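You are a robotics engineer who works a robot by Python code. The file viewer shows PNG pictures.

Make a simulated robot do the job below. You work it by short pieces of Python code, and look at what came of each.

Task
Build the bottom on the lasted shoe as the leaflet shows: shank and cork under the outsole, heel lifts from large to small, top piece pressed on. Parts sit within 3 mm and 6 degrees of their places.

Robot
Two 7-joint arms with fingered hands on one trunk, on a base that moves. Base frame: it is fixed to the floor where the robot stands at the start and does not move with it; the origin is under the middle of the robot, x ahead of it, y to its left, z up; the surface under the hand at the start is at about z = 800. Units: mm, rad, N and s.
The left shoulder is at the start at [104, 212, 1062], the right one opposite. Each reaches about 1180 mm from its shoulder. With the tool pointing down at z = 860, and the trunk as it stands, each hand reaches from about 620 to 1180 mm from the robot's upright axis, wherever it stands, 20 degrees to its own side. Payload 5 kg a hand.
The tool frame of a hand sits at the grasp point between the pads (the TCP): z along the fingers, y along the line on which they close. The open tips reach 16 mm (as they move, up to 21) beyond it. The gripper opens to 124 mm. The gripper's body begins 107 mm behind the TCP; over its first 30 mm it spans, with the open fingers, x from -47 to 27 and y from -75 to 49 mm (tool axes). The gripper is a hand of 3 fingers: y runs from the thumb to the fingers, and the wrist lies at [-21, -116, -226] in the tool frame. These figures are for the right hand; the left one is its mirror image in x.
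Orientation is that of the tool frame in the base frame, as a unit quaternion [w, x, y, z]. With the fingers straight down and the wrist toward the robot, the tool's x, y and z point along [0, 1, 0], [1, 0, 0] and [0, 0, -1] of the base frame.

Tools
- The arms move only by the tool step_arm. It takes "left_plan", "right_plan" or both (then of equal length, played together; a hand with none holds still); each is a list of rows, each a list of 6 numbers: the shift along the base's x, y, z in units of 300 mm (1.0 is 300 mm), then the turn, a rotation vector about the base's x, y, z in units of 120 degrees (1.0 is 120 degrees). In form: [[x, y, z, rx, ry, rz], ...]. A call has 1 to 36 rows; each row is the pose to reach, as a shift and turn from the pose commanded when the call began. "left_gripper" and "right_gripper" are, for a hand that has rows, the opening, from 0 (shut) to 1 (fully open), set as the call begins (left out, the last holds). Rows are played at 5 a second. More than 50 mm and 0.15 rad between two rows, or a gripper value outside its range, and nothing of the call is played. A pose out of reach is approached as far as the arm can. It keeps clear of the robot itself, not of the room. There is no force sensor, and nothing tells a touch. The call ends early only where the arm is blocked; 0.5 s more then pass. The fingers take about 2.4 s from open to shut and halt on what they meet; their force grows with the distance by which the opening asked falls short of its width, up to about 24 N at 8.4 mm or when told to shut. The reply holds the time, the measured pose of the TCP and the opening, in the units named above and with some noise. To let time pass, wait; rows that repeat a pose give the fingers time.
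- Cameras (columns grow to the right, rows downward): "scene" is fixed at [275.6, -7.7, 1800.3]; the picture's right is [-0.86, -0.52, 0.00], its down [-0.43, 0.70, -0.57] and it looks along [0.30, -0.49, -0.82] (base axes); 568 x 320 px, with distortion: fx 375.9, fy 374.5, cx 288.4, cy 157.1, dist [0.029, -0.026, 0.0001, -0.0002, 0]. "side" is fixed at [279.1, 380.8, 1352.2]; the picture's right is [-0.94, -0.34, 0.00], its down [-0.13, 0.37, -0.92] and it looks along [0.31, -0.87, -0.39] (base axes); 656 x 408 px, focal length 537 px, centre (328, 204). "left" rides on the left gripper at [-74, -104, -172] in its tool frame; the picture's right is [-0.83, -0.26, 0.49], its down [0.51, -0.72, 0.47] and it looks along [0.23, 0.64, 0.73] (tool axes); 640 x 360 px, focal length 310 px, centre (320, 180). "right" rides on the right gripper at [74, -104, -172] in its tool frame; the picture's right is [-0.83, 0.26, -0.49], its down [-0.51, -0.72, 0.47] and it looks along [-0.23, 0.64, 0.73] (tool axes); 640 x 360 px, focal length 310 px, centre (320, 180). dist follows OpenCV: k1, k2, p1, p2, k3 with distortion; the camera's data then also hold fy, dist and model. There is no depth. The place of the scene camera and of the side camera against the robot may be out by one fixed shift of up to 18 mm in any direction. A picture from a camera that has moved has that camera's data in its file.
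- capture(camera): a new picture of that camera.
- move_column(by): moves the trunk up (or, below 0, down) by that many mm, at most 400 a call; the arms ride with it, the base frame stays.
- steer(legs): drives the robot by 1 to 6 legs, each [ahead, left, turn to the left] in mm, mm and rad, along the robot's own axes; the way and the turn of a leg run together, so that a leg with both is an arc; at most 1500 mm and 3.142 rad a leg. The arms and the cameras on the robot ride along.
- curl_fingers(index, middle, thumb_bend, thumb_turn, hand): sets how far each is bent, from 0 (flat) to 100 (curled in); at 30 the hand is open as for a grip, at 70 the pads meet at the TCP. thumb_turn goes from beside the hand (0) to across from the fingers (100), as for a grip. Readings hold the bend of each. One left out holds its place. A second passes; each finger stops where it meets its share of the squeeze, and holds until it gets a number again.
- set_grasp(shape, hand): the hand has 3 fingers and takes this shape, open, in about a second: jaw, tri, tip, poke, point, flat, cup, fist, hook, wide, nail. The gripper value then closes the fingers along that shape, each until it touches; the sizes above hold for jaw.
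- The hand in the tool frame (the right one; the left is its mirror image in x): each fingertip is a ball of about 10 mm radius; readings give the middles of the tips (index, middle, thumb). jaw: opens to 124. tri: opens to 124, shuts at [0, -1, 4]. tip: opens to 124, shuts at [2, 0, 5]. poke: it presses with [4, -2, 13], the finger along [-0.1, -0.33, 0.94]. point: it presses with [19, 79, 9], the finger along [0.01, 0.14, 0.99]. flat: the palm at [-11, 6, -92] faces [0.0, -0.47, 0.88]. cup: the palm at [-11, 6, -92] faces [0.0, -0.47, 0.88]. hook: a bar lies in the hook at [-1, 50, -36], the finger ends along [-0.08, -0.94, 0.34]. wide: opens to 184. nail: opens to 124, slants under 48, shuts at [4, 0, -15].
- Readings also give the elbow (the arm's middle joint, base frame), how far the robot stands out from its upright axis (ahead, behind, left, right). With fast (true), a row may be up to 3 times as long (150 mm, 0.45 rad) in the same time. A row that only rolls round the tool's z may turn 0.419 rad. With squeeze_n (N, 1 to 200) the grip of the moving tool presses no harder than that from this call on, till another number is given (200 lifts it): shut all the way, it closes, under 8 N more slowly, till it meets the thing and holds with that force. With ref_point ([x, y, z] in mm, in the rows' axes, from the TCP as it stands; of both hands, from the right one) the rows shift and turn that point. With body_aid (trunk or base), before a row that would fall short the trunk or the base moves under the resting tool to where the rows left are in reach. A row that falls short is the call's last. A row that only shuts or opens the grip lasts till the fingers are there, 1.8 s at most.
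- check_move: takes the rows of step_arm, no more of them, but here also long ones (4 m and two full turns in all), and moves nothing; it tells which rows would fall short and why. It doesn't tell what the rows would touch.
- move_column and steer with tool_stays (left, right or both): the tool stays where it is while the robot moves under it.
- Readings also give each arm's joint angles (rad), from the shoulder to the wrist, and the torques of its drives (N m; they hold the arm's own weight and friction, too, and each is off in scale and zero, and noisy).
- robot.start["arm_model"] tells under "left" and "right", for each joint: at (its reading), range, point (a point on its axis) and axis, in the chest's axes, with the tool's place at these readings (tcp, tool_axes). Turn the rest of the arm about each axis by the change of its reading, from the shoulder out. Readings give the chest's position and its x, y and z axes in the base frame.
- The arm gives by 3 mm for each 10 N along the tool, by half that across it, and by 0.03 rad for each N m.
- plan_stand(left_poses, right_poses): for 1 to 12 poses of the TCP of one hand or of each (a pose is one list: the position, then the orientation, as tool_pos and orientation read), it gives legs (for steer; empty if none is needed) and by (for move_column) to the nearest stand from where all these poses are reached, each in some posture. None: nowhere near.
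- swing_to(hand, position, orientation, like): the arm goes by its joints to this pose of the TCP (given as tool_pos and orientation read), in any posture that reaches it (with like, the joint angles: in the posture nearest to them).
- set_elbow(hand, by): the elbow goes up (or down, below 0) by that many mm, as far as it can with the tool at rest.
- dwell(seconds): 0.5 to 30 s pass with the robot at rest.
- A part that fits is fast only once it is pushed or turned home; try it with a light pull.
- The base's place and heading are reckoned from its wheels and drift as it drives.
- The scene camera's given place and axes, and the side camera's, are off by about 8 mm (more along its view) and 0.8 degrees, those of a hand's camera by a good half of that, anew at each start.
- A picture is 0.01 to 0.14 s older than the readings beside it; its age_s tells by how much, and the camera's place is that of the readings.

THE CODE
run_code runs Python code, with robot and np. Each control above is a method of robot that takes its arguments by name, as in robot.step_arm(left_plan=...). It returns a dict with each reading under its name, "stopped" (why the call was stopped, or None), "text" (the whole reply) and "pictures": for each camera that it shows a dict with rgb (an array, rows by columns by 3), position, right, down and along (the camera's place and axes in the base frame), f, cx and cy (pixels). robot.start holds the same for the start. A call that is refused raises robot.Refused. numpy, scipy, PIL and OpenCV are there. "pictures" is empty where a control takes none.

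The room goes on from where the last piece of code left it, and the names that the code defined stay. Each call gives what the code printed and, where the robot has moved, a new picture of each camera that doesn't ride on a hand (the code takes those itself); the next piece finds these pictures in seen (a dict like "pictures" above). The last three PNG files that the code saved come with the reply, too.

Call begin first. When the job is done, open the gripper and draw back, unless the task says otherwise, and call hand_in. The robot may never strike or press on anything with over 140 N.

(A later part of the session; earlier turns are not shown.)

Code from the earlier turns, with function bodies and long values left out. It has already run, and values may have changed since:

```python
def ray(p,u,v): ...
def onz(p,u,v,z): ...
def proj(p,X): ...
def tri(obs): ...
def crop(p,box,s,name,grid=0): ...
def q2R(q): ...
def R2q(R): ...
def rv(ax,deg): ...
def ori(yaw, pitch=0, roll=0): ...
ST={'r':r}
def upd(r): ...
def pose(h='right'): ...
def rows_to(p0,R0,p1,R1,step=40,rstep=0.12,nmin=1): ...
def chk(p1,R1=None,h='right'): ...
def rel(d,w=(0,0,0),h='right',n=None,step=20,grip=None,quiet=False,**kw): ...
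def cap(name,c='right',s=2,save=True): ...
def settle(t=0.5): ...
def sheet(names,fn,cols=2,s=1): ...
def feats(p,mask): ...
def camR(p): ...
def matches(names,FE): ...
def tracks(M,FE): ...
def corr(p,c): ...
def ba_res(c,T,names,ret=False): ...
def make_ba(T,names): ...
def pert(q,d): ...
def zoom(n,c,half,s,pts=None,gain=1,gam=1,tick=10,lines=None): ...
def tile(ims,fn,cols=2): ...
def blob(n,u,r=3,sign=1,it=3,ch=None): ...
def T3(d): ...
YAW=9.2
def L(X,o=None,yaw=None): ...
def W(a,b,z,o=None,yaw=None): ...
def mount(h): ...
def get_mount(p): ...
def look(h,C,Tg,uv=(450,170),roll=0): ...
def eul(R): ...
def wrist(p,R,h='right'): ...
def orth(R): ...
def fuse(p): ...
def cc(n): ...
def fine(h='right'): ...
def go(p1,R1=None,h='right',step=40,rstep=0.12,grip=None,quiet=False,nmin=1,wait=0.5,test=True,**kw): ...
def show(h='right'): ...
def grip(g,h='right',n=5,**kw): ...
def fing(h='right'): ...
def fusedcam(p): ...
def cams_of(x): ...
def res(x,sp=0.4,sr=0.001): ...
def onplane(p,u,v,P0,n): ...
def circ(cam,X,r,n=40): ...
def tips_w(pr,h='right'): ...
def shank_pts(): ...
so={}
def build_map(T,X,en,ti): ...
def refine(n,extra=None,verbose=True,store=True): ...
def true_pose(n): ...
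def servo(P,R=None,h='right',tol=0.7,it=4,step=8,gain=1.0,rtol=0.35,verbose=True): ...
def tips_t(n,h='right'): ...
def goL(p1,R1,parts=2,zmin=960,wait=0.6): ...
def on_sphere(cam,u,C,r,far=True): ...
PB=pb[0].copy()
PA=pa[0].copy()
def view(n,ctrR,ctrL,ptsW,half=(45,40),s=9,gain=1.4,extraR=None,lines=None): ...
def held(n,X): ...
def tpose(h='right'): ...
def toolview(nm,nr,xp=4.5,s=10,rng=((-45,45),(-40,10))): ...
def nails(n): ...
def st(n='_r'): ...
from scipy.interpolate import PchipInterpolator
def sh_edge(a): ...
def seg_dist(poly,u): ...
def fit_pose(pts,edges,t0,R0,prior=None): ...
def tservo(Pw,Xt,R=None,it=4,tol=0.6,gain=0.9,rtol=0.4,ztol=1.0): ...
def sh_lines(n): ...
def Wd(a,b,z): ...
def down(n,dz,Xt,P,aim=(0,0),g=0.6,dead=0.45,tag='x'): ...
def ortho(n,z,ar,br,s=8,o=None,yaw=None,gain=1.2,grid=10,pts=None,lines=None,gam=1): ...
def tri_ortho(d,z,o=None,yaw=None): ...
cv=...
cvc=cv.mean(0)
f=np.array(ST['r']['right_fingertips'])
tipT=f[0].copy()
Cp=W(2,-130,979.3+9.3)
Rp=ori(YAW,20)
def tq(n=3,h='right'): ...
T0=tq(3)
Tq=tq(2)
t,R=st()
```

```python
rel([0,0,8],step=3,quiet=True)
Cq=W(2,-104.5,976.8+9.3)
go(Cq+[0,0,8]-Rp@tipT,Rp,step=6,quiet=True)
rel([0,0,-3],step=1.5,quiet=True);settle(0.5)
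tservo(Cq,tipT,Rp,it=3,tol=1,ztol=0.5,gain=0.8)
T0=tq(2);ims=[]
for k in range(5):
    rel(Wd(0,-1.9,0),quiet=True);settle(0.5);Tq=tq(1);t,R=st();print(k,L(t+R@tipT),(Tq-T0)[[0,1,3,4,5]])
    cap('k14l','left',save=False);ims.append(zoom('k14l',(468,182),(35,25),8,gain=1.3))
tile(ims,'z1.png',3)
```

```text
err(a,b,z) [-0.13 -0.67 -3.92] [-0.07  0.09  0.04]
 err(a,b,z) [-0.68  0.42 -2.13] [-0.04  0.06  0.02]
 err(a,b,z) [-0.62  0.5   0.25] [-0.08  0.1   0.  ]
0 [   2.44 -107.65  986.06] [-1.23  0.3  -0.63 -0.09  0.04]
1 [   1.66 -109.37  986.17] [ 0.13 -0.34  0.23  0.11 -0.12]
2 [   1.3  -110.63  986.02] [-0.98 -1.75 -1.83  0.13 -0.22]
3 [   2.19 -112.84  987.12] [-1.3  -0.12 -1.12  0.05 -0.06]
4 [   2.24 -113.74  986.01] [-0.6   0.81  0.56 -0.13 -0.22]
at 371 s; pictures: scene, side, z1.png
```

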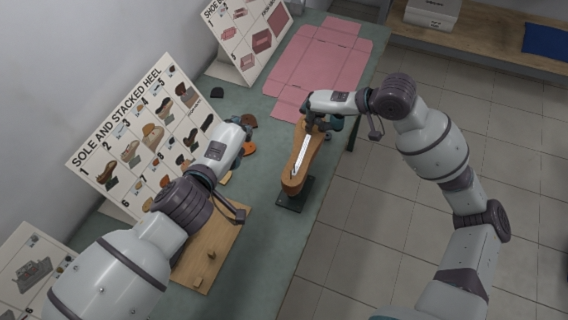

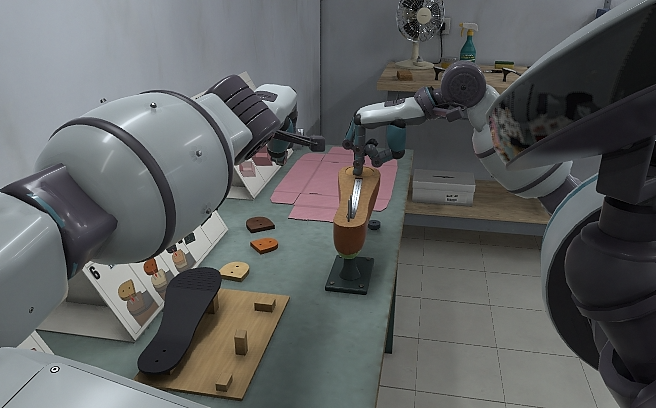

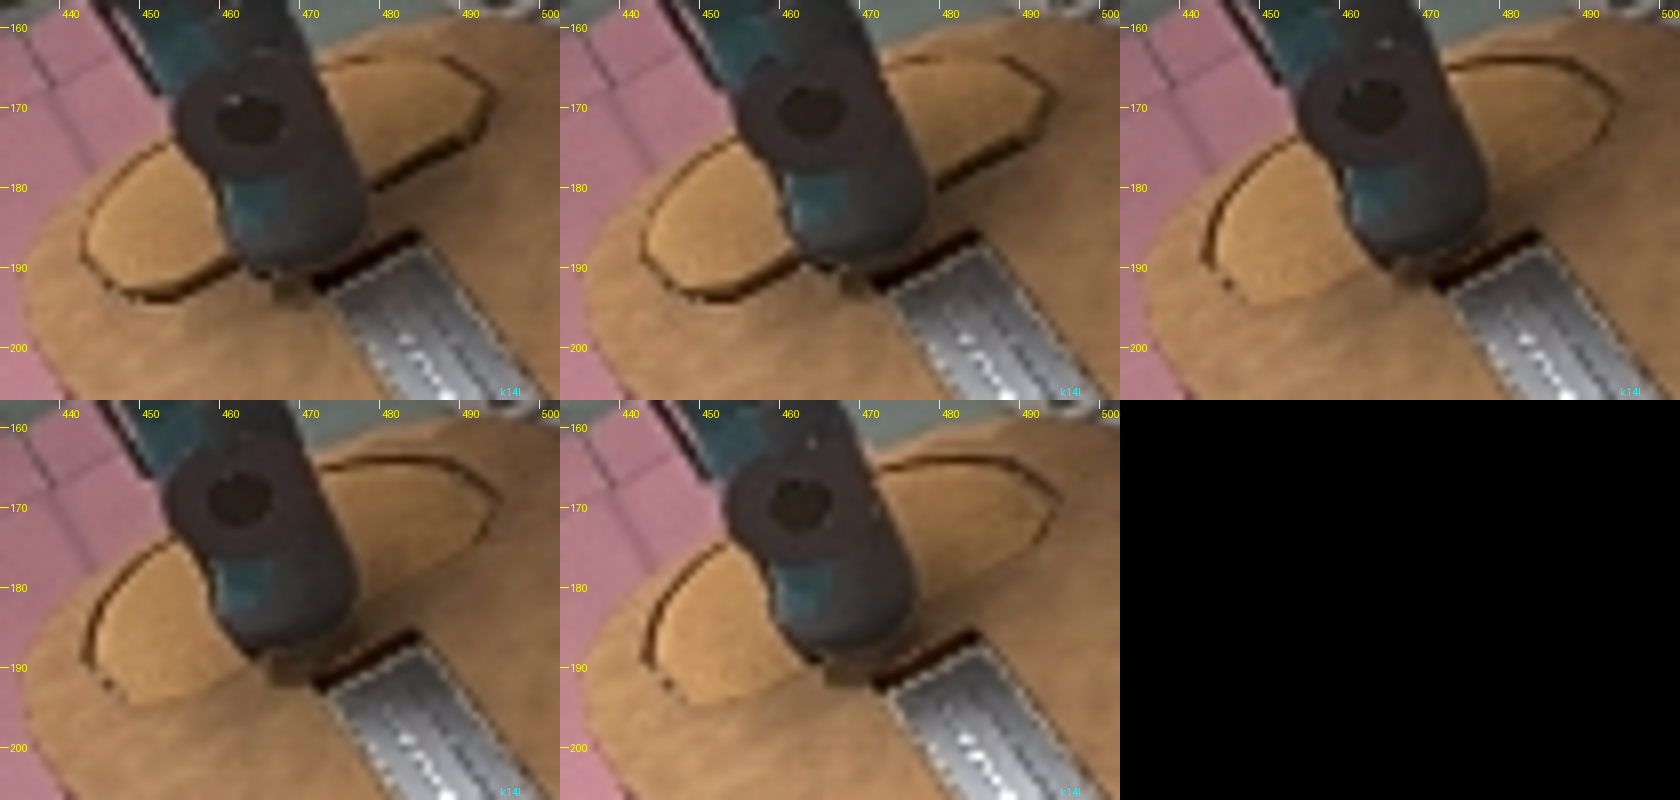

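```python
rel([0,0,30],step=10,quiet=True)
go([575,-690,1060],ori(10,-5),quiet=True)
upd(robot.set_grasp(shape='tri',hand='right'))
cap('k15',save=False);refine('k15')
go([610,-700,1050],ori(10,-25,-10),quiet=True);cap('k16',save=False);refine('k16')
tile([ortho(n,976.5,(-45,50),(-205,-100),6) for n in('k15','k16')],'z1.png',2)
for k in (0,1):
    print(T3({n:so[n][k] for n in so if n!='l6'}))
SO=T3({n:so[n][1] for n in so})[0]
tile([ortho(n,z,(-60,65),(-230,60),4,o=SO,gain=1.6,gam=0.7,grid=20) for n,z in(('d7',826),('d7',865),('c4',826),('c4',865),('d6',826),('d6',865))],'z2.png',2)
```

```text
k15 n 145 d [ 1.22 -0.11 -0.38] [-0.02  0.03  0.02] res 0.48 -> 0.27
k16 n 25 d [ 0.33 -0.24  0.25] [-0.02  0.01  0.03] res 0.57 -> 0.41
(array([ 714.12, -124.69,  826.02]), [0.45, 0.69, 0.05, 0.95, 0.3, 0.59])
(array([ 717.74, -148.72,  825.93]), [0.25, 0.44, 0.22, 0.25, 0.15, 0.31])
at 377 s; pictures: scene, side, z1.png
```

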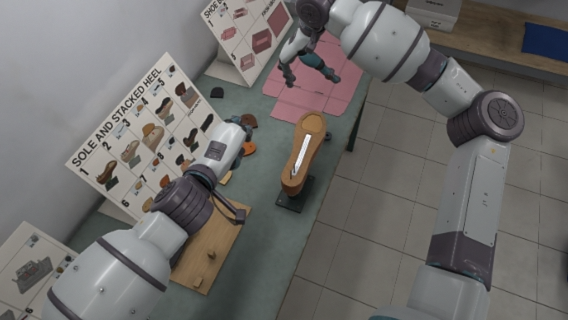

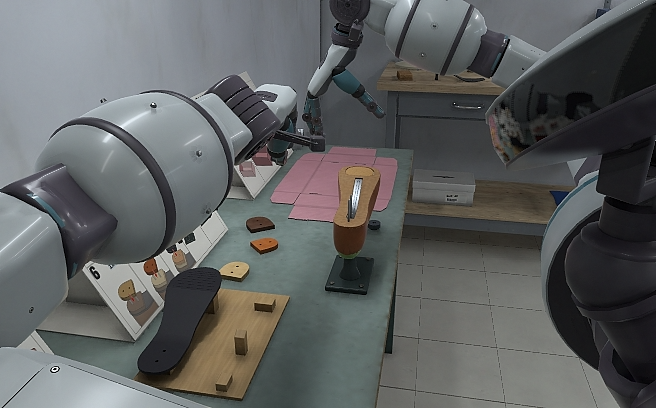

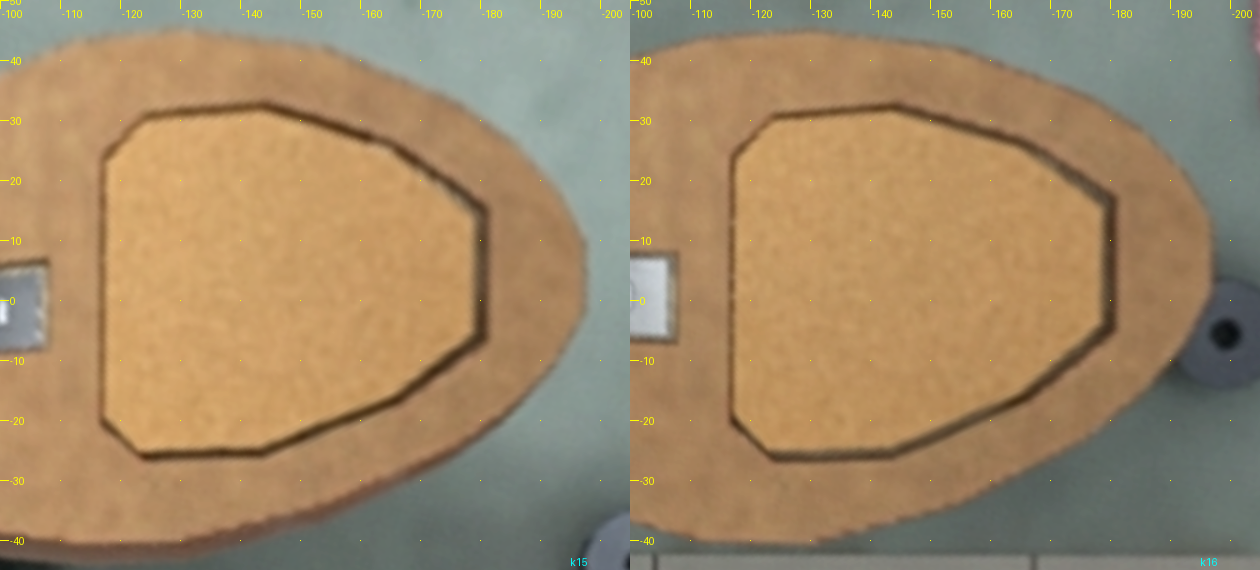

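View /workdir/runs/start0/z2.png

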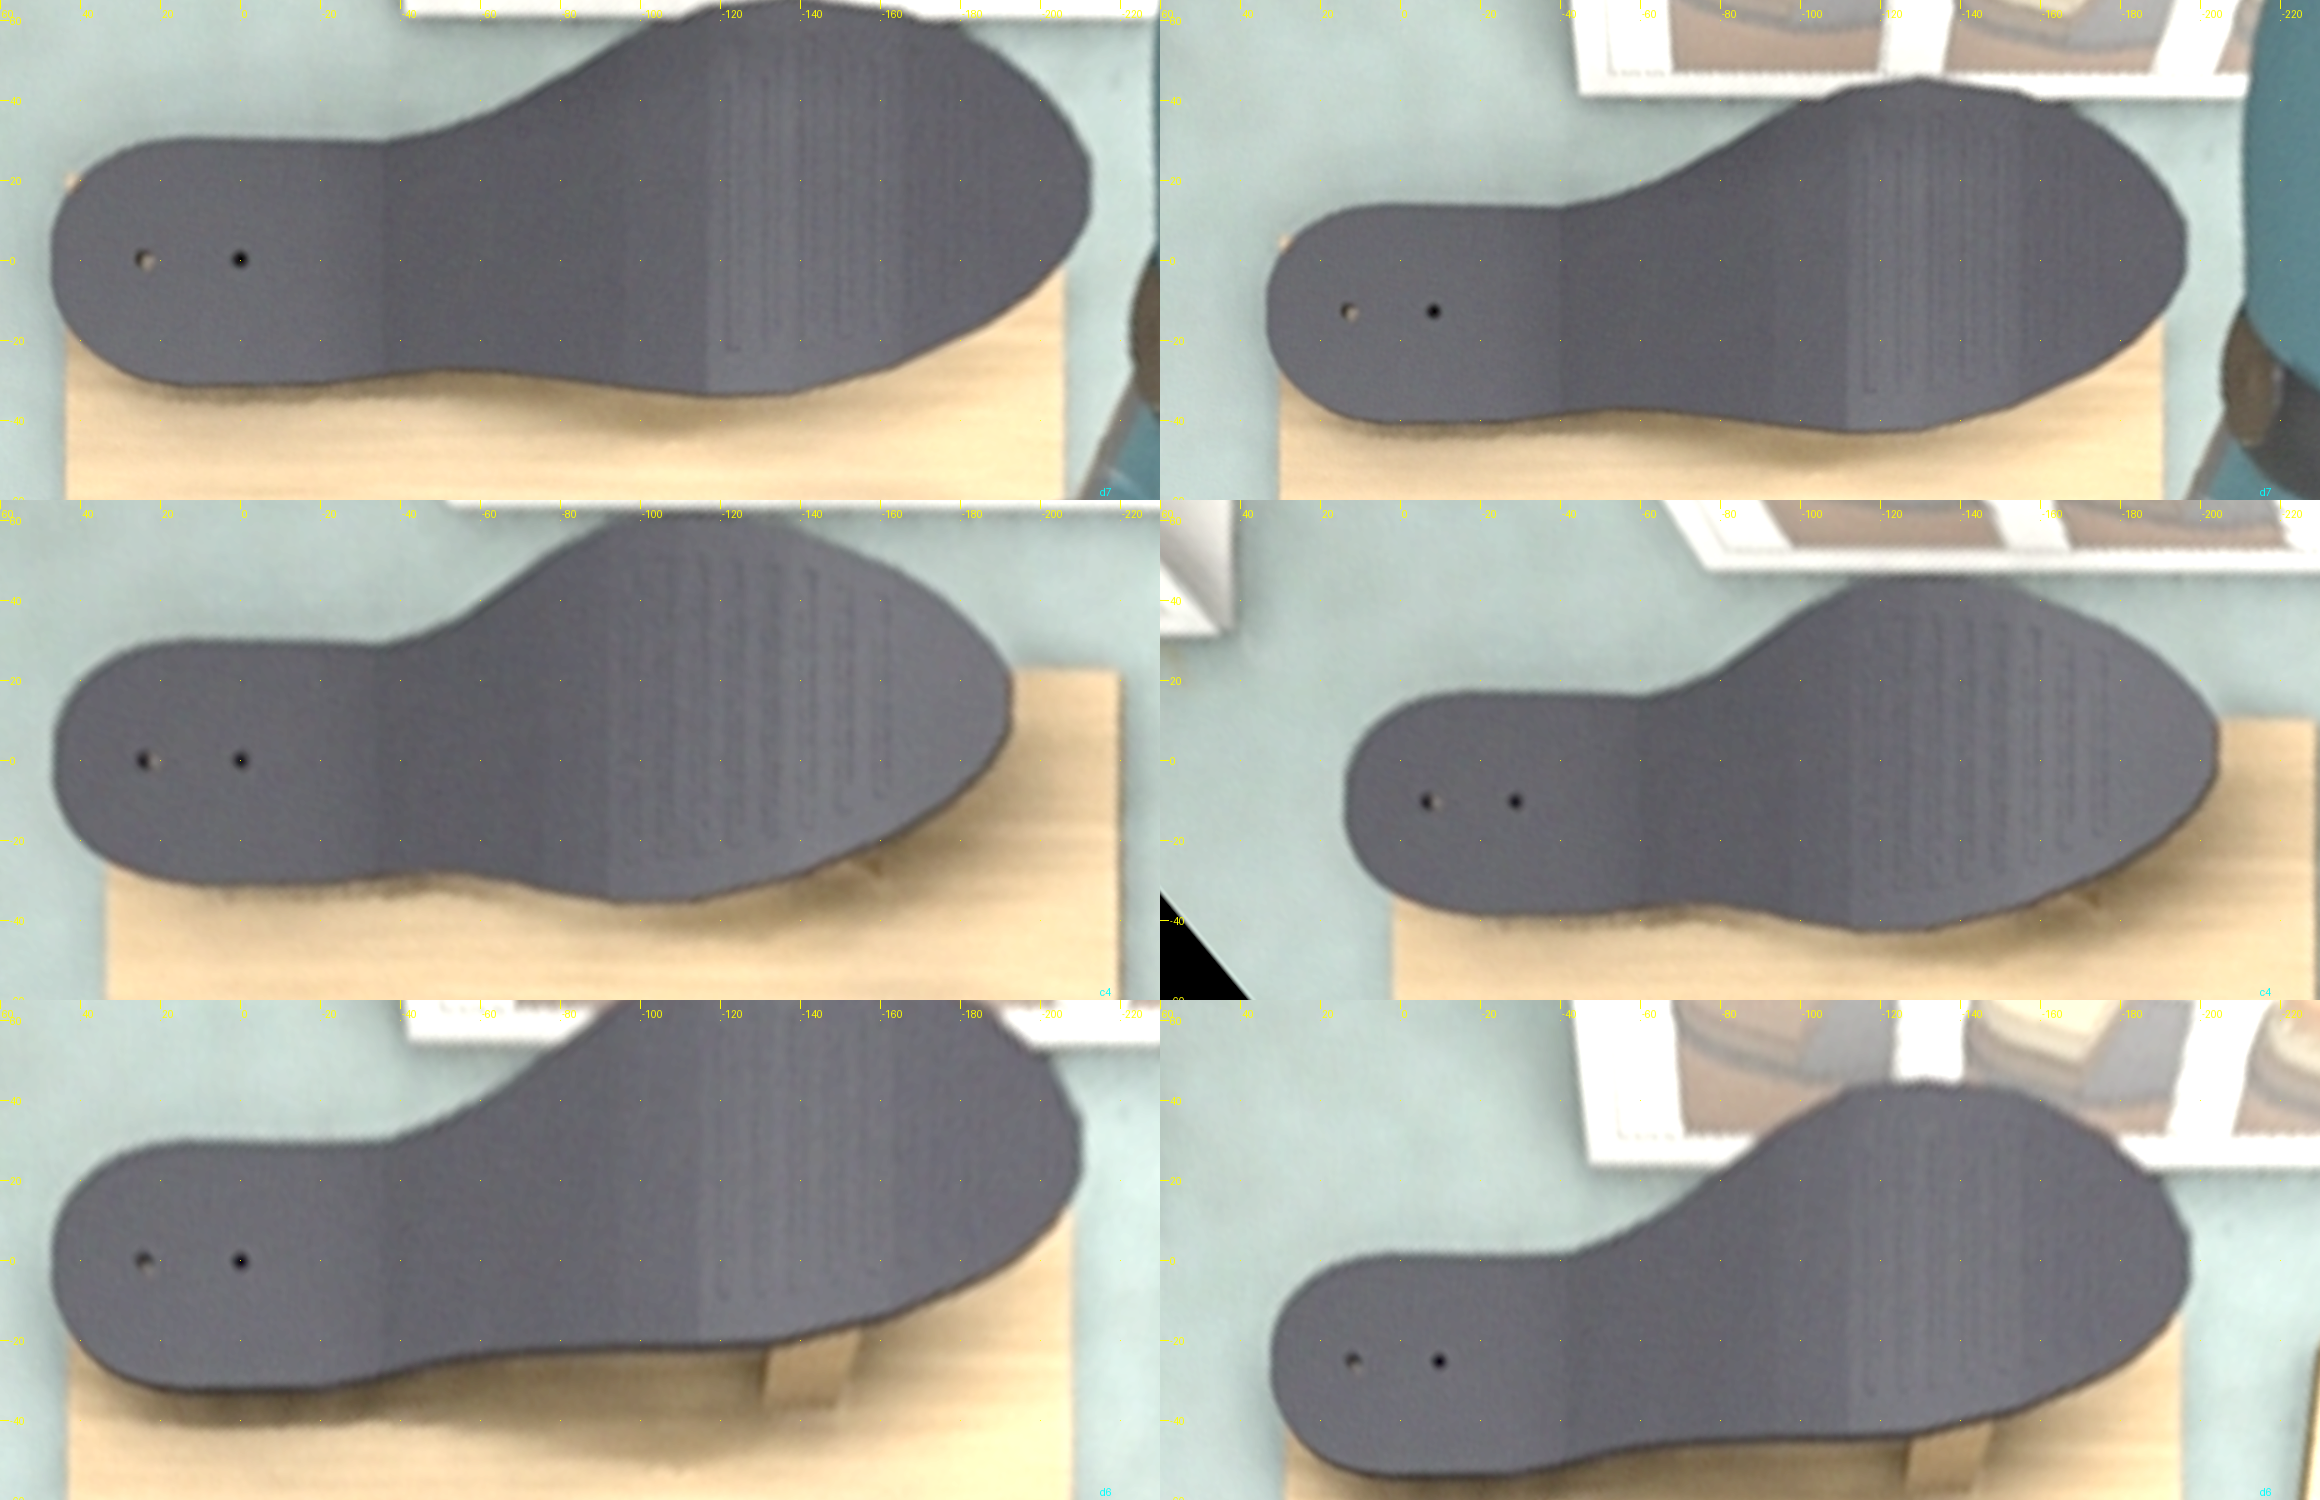

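```python
soz=PchipInterpolator([-200,-182,-166,-144,-124,-112,-95,-70,-50,-35,-25,0,60],[33,35.8,37.8,40.3,40.5,38.5,31.5,19,9,1.8,0,0,0])
SOA=T3({n:so[n][0] for n in so if n!='l6'})[0];SO=T3({n:so[n][1] for n in so})[0]
zf=lambda A,B:826+soz(B)
tile([ortho(n,zf,(-55,55),(-205,55),4,o=SO,gain=1.6,gam=0.7,grid=10) for n in('d7','d6','c4','l6','d3','s2l')],'z1.png',2)
tile([zoom('l1',(400,270),(55,85),5,gain=1.6,gam=0.7),zoom('d5',(135,95),(80,45),5,gain=1.6,gam=0.7)],'z2.png',2)
```

```text
at 377 s; pictures: z2.png
```

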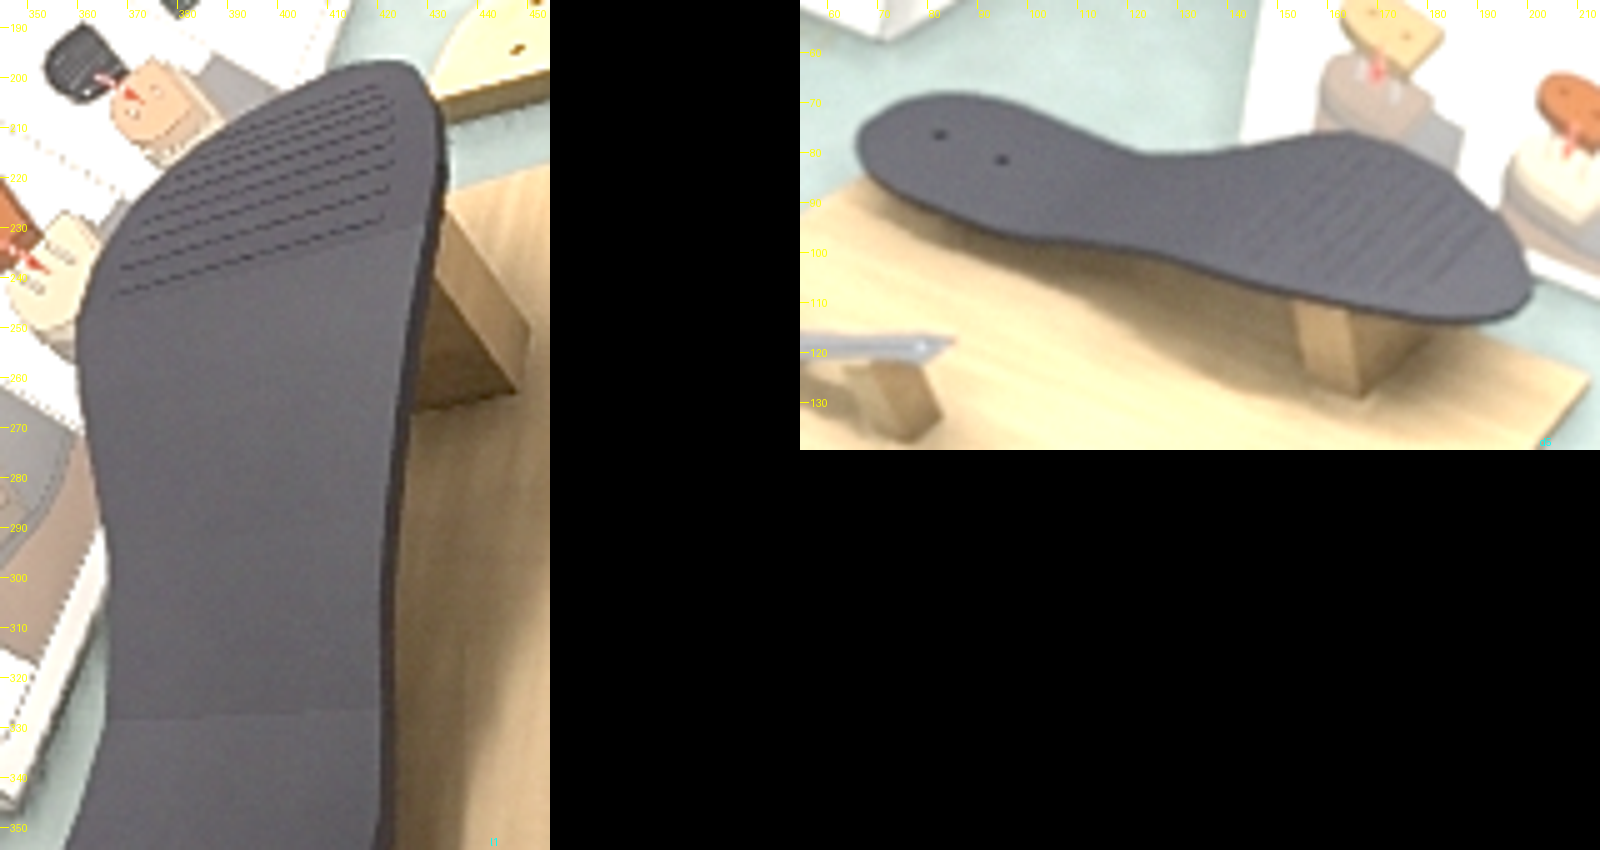

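View /workdir/runs/start0/z1.png

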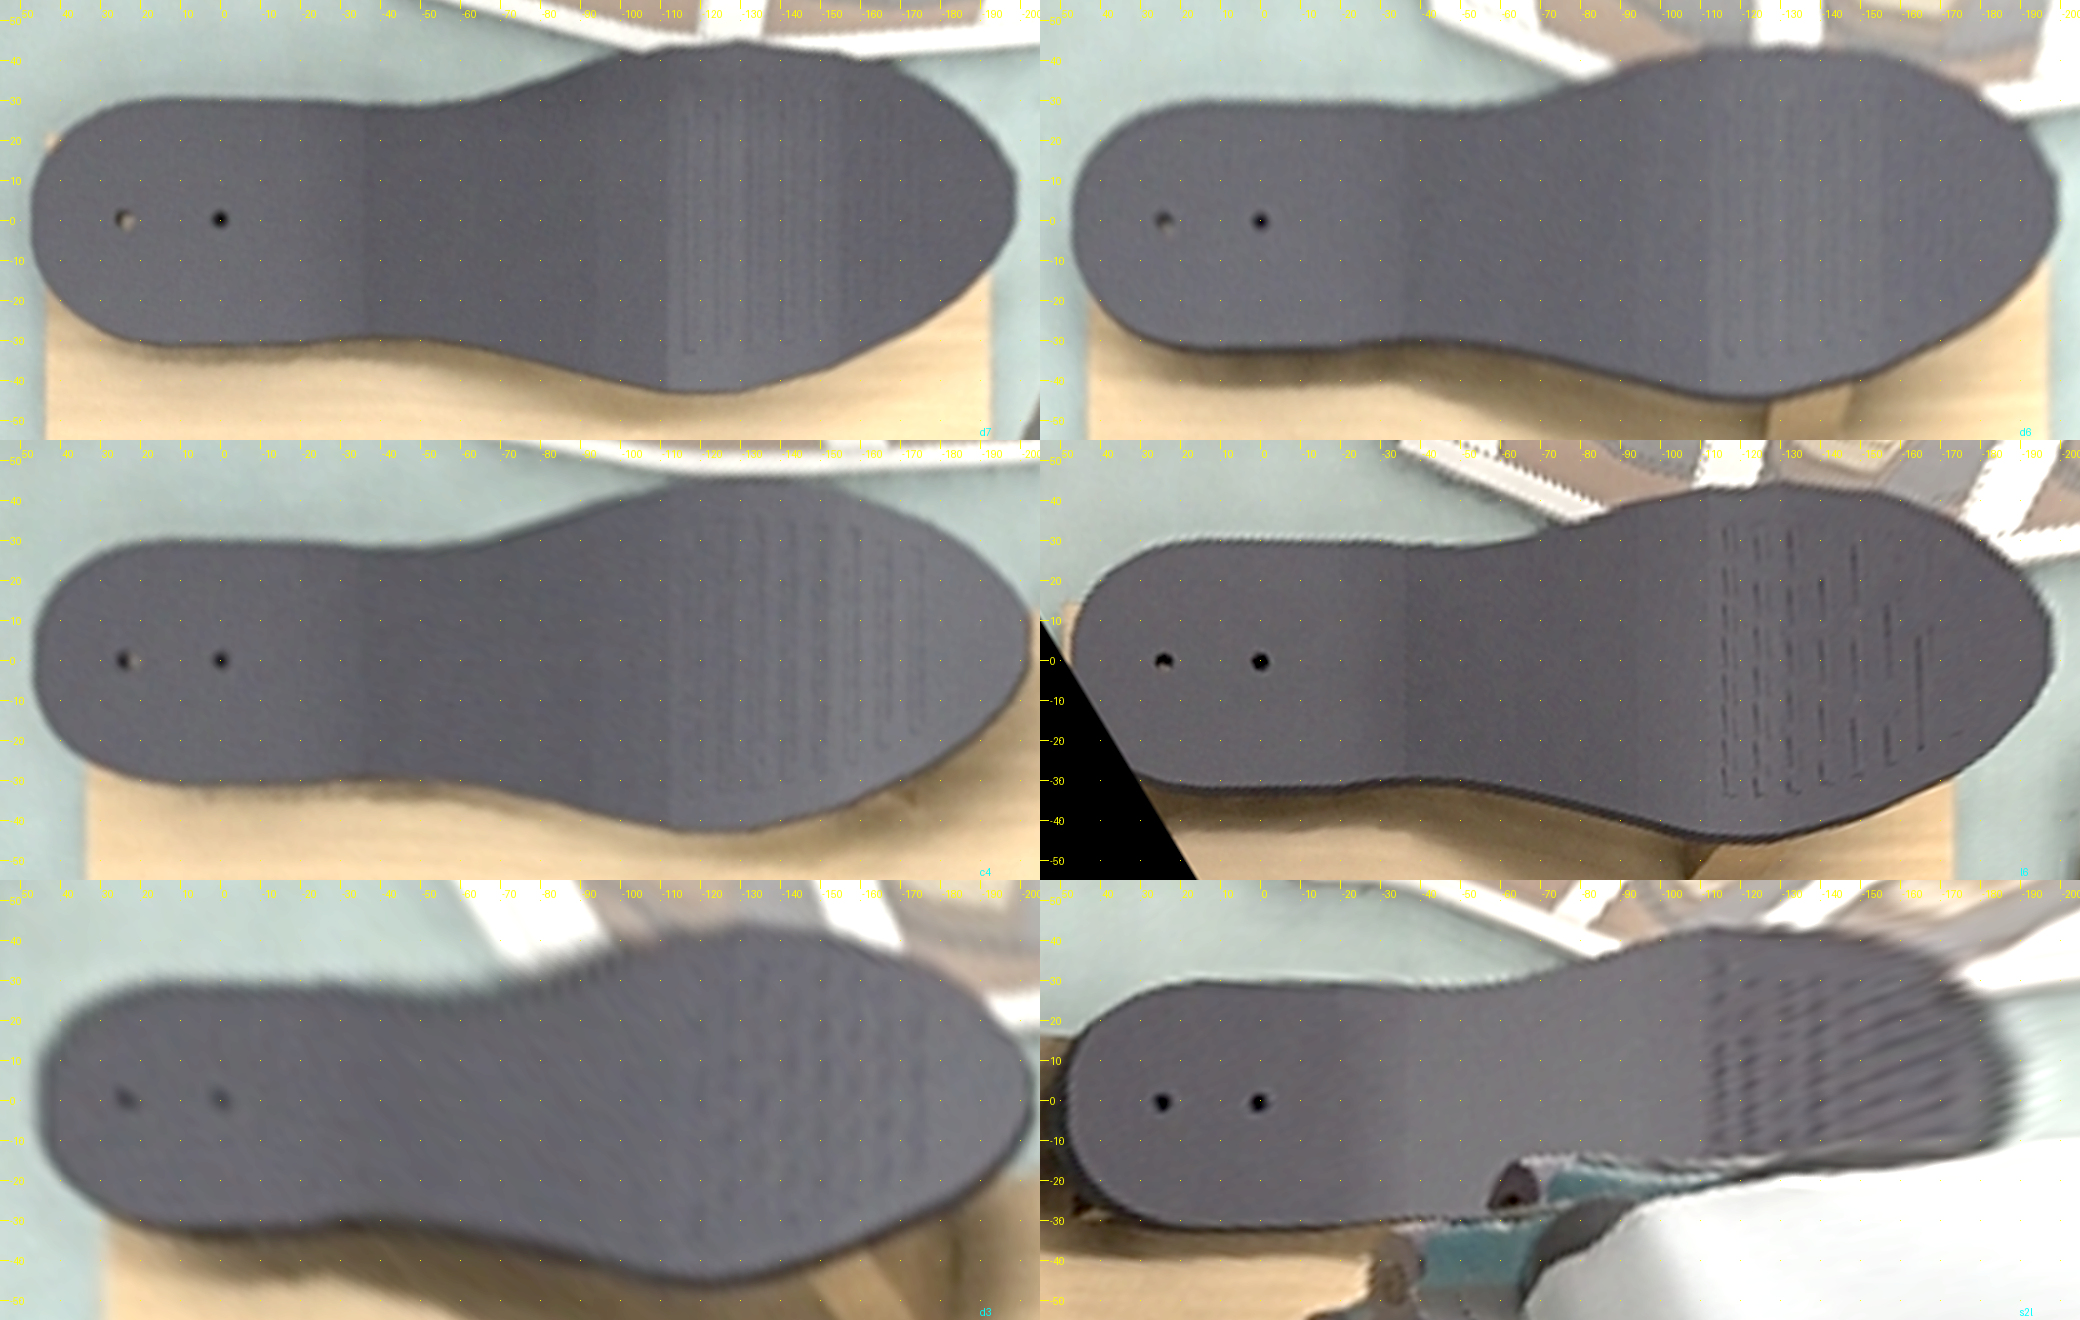

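```python
PARK=look('left',[560,150,1120],[720,-190,830],uv=(470,190),roll=35);print(PARK[0],eul(PARK[1]))
goL(*PARK,parts=3)
grip(0.66,n=10,squeeze_n=200);fing()
dv=SOA-SO;yso=np.degrees(np.arctan2(dv[1],dv[0]))-90;print(yso)
yso=9.0
Ro=ori(yso,0.8,0)
Po=W(0.3,-14,824+4.6,SO,yso)
go([640,-520,1090],ori(YAW,0,0),quiet=True)
go([700,-250,1040],Ro,quiet=True)
go(Po+[0,0,45],Ro)
rel([0,0,-25],step=5,quiet=True);settle(0.5)
tservo(Po+[0,0,14],np.zeros(3),Ro,it=2,tol=1.0,ztol=1.5,gain=0.8)
view('o1',Po,Po,lambda:[[SO,SOA]],half=(75,70),s=6,gain=1.8)
print([L(X,SO,yso) for X in tips_t('o1')])
```

```text
[ 718.72   44.1  1024.38] [-61.16   8.16  26.37]
left t 385.2 pos [ 719.47   46.58 1023.96] yaw,roll,pitch [-61.33   8.27  26.37] open 11.9 q [ 2.55  1.   -1.69  2.08  1.66 -0.52 -0.01] elb [377.5, 593.9, 1146.0]
open 80.9 bend [43.0, 43.0, 44.0, 99.0] tips [[11.7, 51.1, 5.0], [-12.9, 51.0, 5.1], [-0.6, -51.3, 3.7]]
8.453044999047378
right t 395.2 pos [ 717.92 -163.46  876.36] yaw,roll,pitch [8.94 0.16 0.47] open 80.9 q [-0.24  2.28  0.85  2.15  1.18 -0.9   1.27] elb [378.3, -554.6, 1244.7]
 err(a,b,z) [ 2.06 -0.37 -9.19] [-0.1  -0.36 -0.  ]
 err(a,b,z) [-0.61  1.51 -1.92] [-0.16 -0.4  -0.1 ]
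 err(a,b,z) [-0.23 -0.46 -0.63] [ 0.02  0.39 -0.06]
o1 n 30 d [-0.3   0.64 -1.37] [0.01 0.07 0.03] res 3.1 -> 0.46
o1l n 35 d [ 0.2   0.21 -0.19] [ 0.09  0.02 -0.03] res 1.19 -> 0.8
[array([ 51.76,  -1.77, 839.23]), array([ 51.69, -26.37, 839.17]), array([-50.63, -14.17, 838.43])]
at 400 s; pictures: scene, side, z1.png
```

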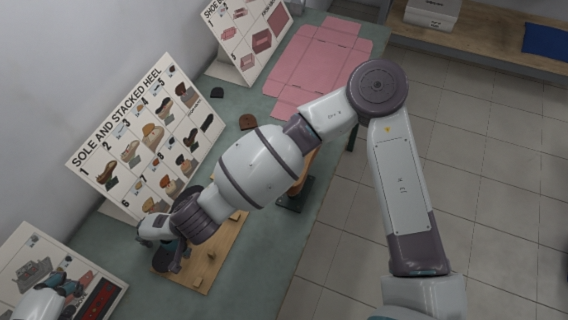

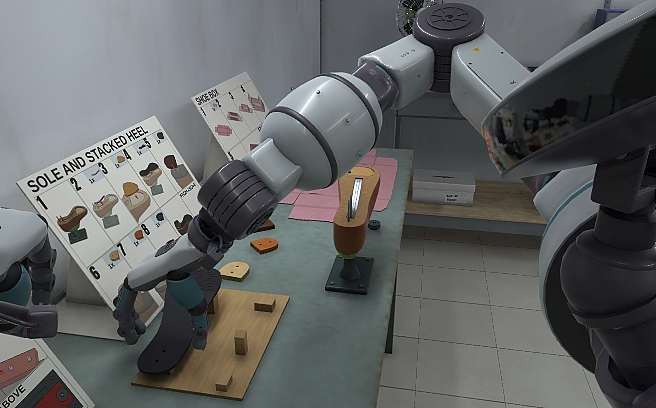

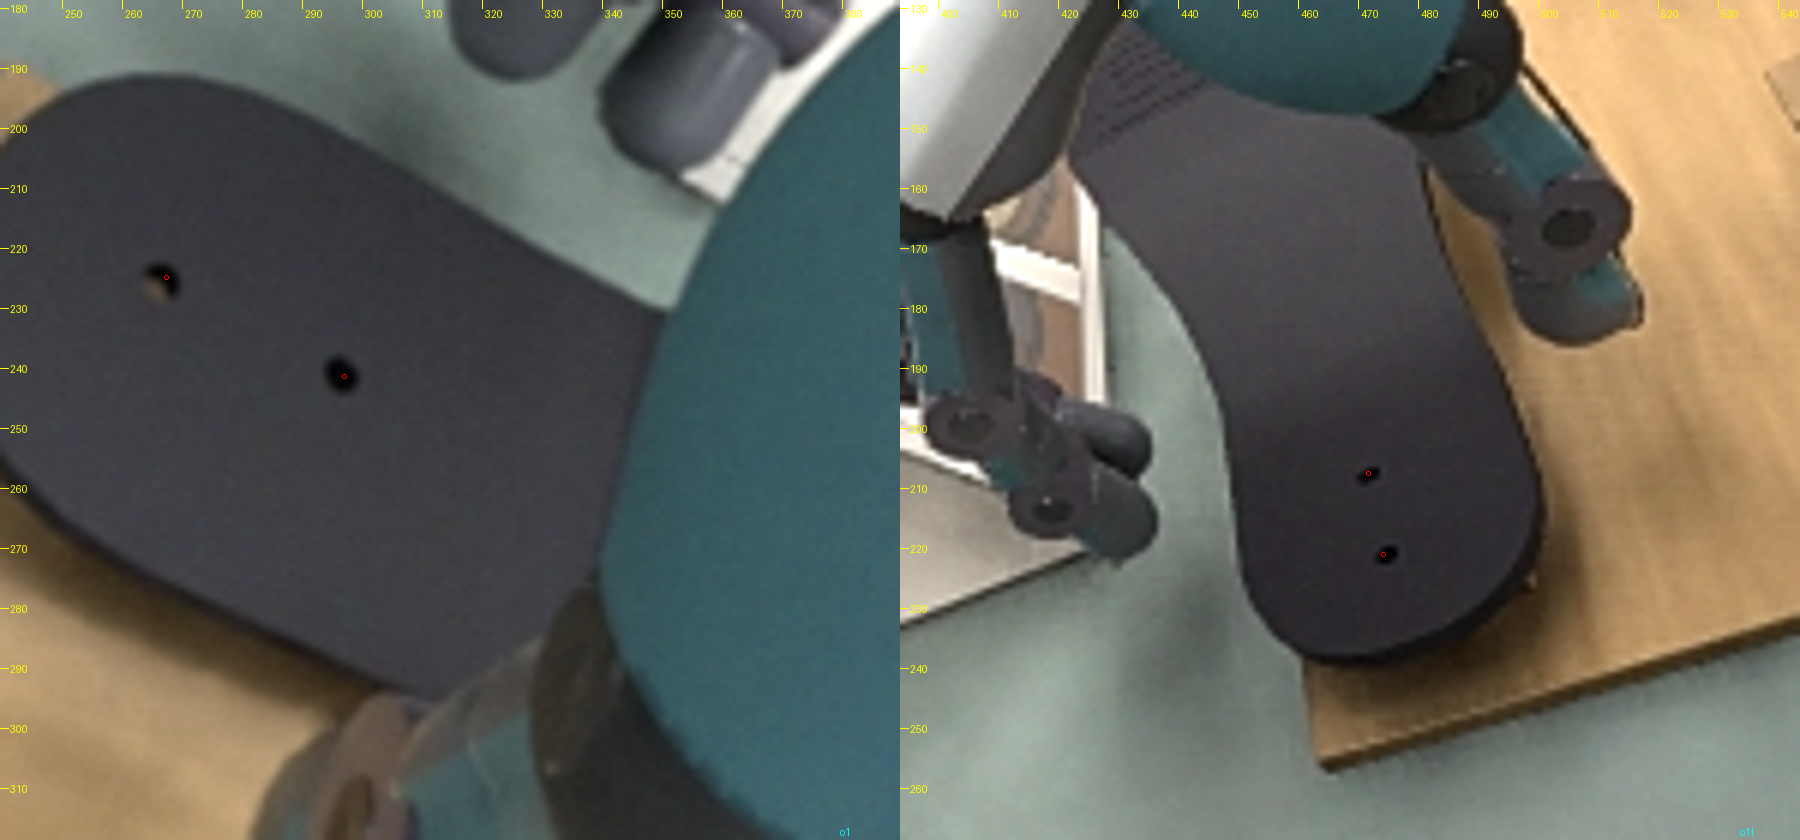

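```python
rel(Wd(-0.2,0,-11),step=3,quiet=True);settle(0.5)
tservo(Po,np.zeros(3),Ro,it=3,tol=0.9,ztol=0.5,gain=0.85,rtol=0.6)
grip(0.0,n=10,squeeze_n=6);fing();settle(0.5)
grip(0.0,n=5,squeeze_n=20);settle(0.5);fing()
view('o2',Po,Po,lambda:[[SO,SOA]],half=(75,70),s=6,gain=1.8)
print([L(X,SO,yso) for X in tips_t('o2')])
```

```text
err(a,b,z) [-0.35 -1.51 -3.93] [-0.05  0.33 -0.  ]
 err(a,b,z) [ 0.53  0.03 -0.23] [ 0.03  0.38 -0.02]
open 56.7 bend [52.0, 53.0, 52.0, 100.0] tips [[11.5, 37.1, 3.9], [-13.2, 36.6, 5.4], [0.5, -40.0, 4.5]]
open 53.3 bend [52.0, 53.0, 53.0, 100.0] tips [[11.6, 36.3, 4.3], [-12.6, 36.4, 5.4], [0.3, -39.1, 4.1]]
o2 n 21 d [ 0.38  0.62 -1.11] [ 0.05  0.06 -0.04] res 2.75 -> 0.51
o2l n 42 d [ 0.06  0.75 -0.23] [ 0.07  0.03 -0.03] res 1.35 -> 1.04
[array([ 36.25,  -2.11, 825.4 ]), array([ 36.39, -26.31, 824.31]), array([-39.13, -13.46, 824.07])]
at 408 s; pictures: scene, side, z1.png
```

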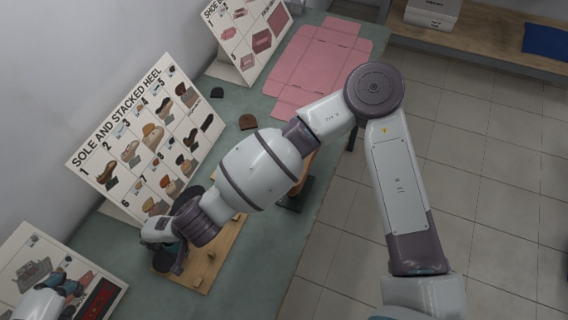

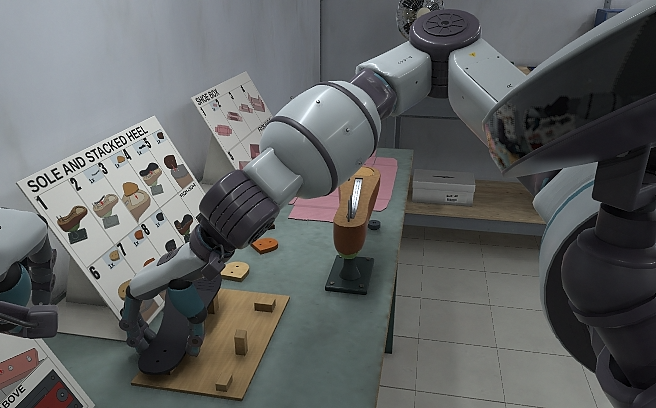

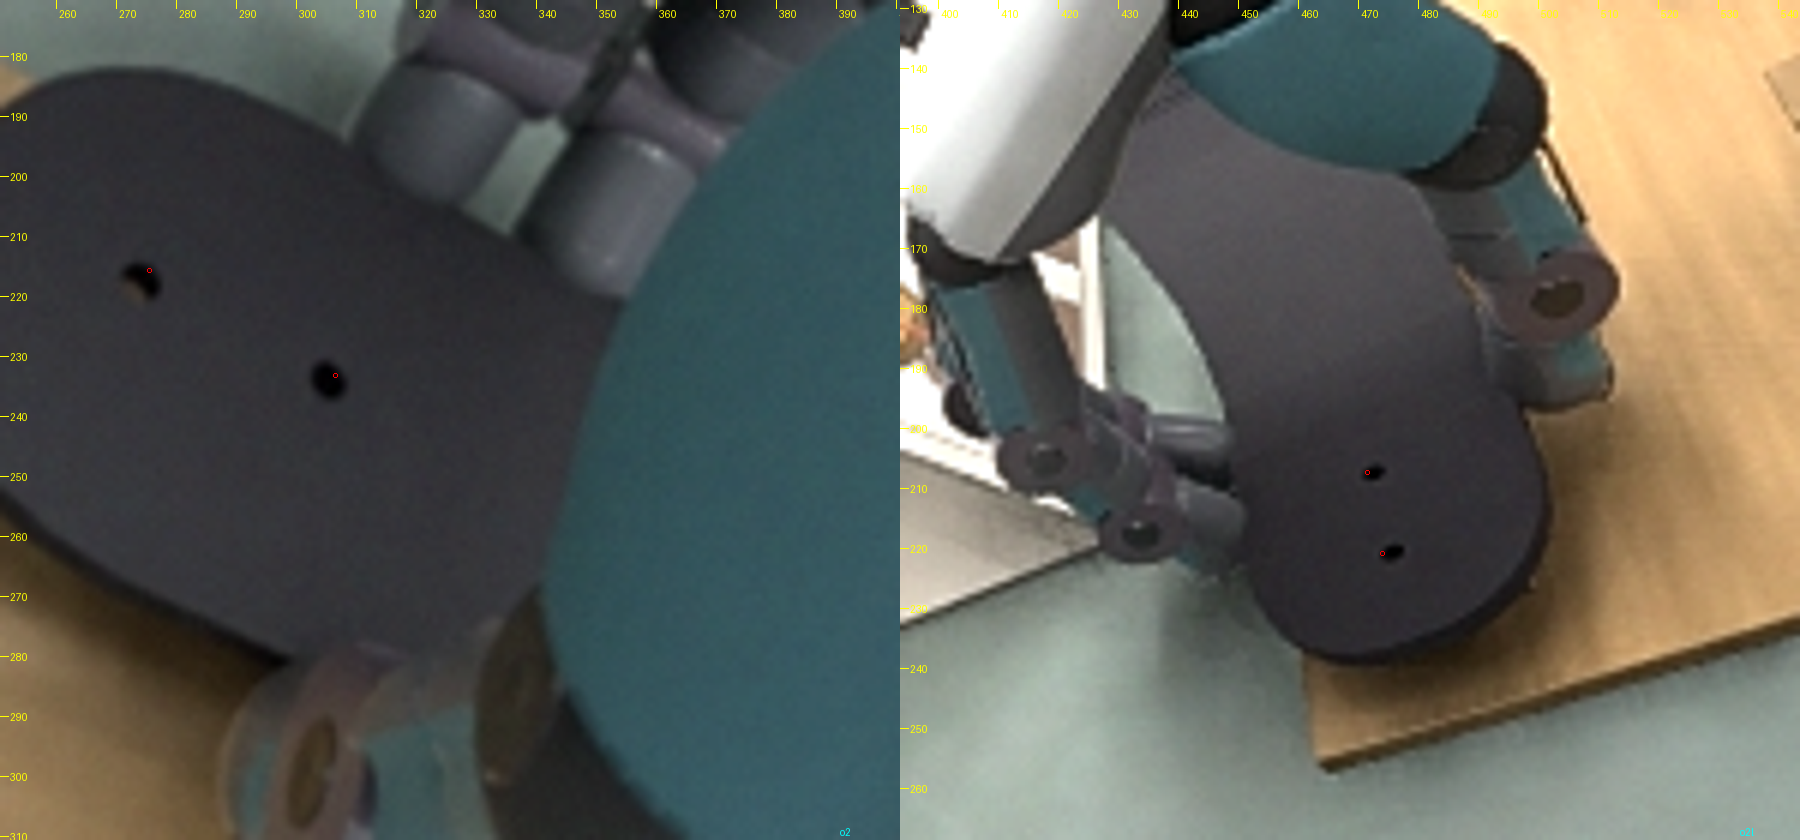

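```python
def holes_r(n,us,r=4.5): return np.array([blob(n,u,r,-1) for u in us])
u0=holes_r('o2',[(274.5,217),(305.5,234)]);print(u0)
rel([0,0,16],step=3,quiet=True);settle(0.6);fing()
for k in range(4):
    cap('o3',save=False);print(ST['r']['time_s'],holes_r('o3',u0).ravel());settle(2)
view('o3',Po+[0,0,14],Po+[10,-50,30],lambda:[[SO,SOA]],half=(100,100),s=4,gain=1.8)
```

```text
[[274.52 216.96]
 [305.24 234.02]]
open 53.3 bend [53.0, 53.0, 53.0, 100.0] tips [[11.6, 36.3, 4.3], [-12.6, 36.4, 5.4], [0.3, -39.1, 4.1]]
409.8 [275.28 216.46 305.9  233.78]
411.8 [275.28 216.47 305.88 233.71]
413.8 [275.44 216.84 306.12 233.85]
415.8 [275.44 216.81 306.13 233.86]
o3 n 23 d [-0.07  1.06 -0.69] [-0.04 -0.   -0.  ] res 1.73 -> 0.51
o3l n 41 d [-0.12  0.74 -0.48] [ 0.09  0.01 -0.05] res 1.58 -> 1.14
at 418 s; pictures: scene, side, z1.png
```

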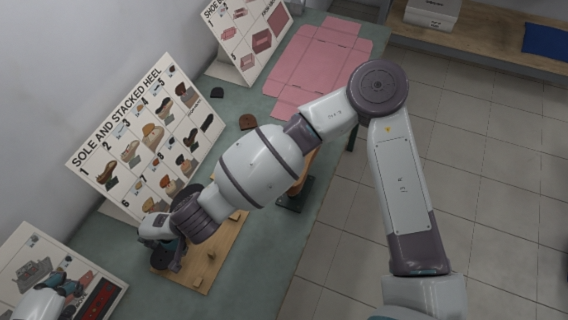

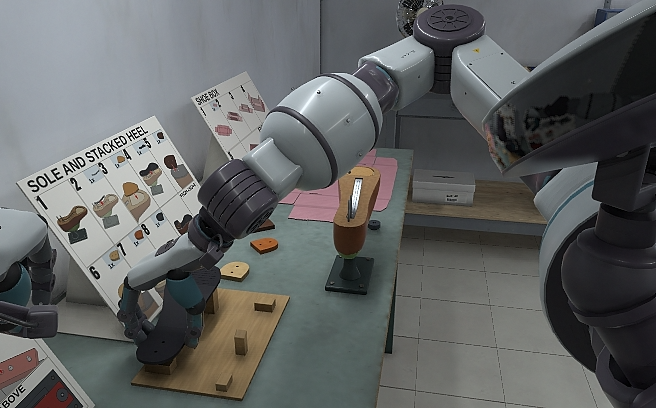

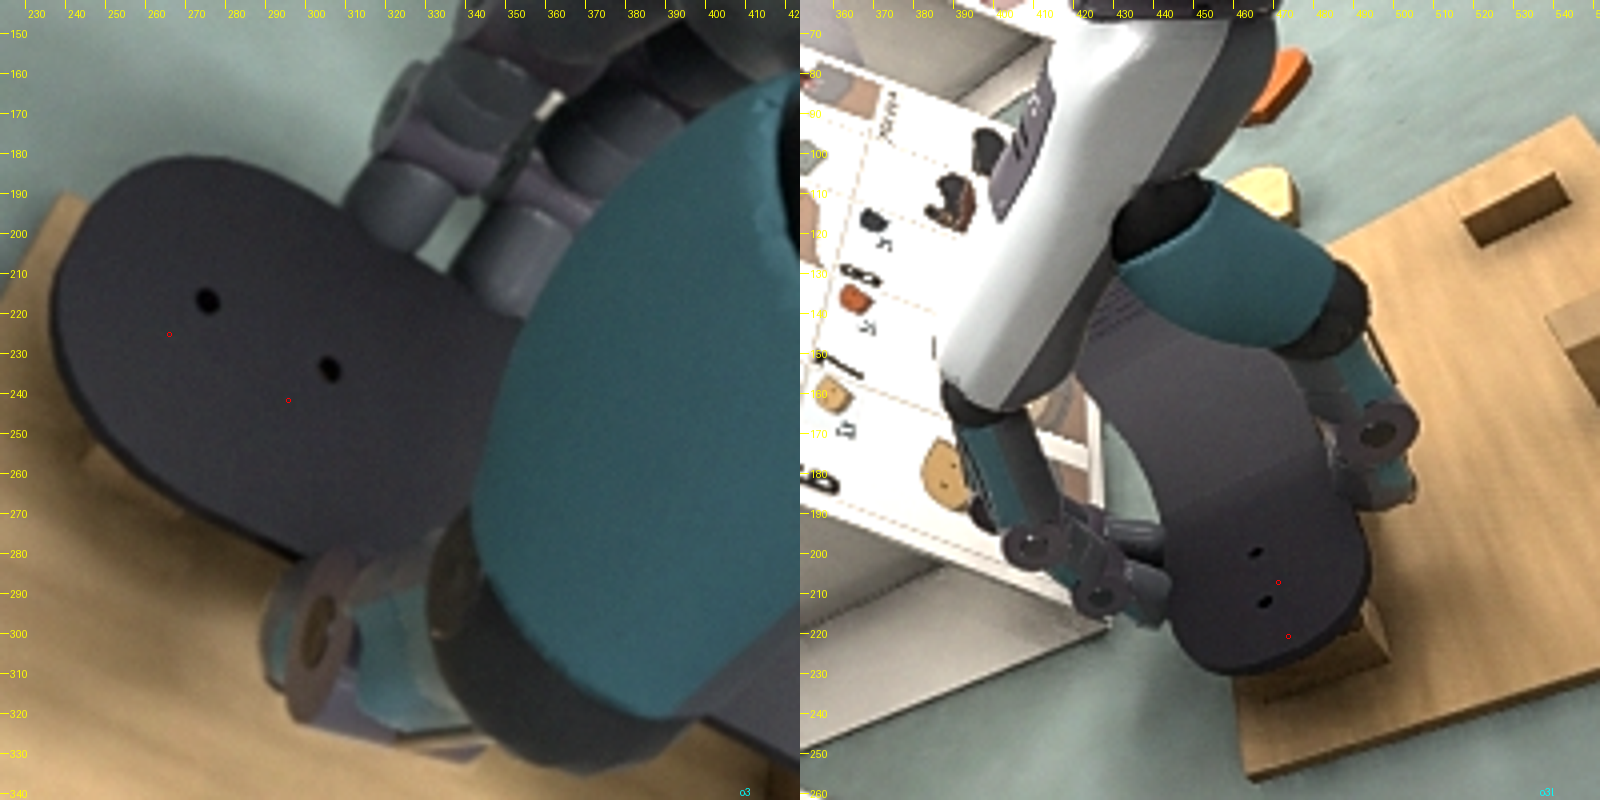

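```python
go(Po+[-10,0,100],Ro,step=15,quiet=True)
go(Po+[-20,0,215],Ro,step=20,quiet=True)
cap('tmp',save=False);print(holes_r('tmp',u0).ravel())
Pq=W(0,-14,1040)
go(Pq,ori(YAW,0.8),step=20)
rel([0,0,-30],step=6,quiet=True)
OB=look('left',[495,-200,1130],[530,-468,985],uv=(470,180),roll=30)
goL(*OB,parts=3)
view('o4',W(0,12,995),W(0,0,1000),lambda:[[PA,PB]],half=(60,55),s=7,gain=1.8)
print(holes_r('o4',u0).ravel());fing()
```

```text
[276.43 214.92 306.29 233.01]
right t 426.8 pos [ 532.33 -489.89 1040.74] yaw,roll,pitch [ 9.01 -0.1   0.79] open 52.0 q [ 0.34  1.38  0.98  2.18  1.57 -1.59  0.33] elb [106.9, -687.7, 995.6]
left t 433.9 pos [ 620.42 -356.49 1046.58] yaw,roll,pitch [-74.74   3.35  33.76] open 11.9 q [ 2.4   0.27 -1.54  1.89  1.02 -0.49  0.74] elb [567.5, 303.6, 1154.8]
o4 n 191 d [ 0.09 -0.2   0.03] [-0.01  0.01  0.03] res 0.32 -> 0.31
o4l n 91 d [ 1.13 -0.12 -0.45] [-0.04 -0.04  0.1 ] res 1.15 -> 0.36
[277.96 215.37 307.3  233.69]
open 52.4 bend [53.0, 53.0, 54.0, 100.0] tips [[11.6, 36.3, 4.3], [-13.2, 36.5, 4.6], [0.2, -38.3, 3.6]]
at 434 s; pictures: scene, side, z1.png
```

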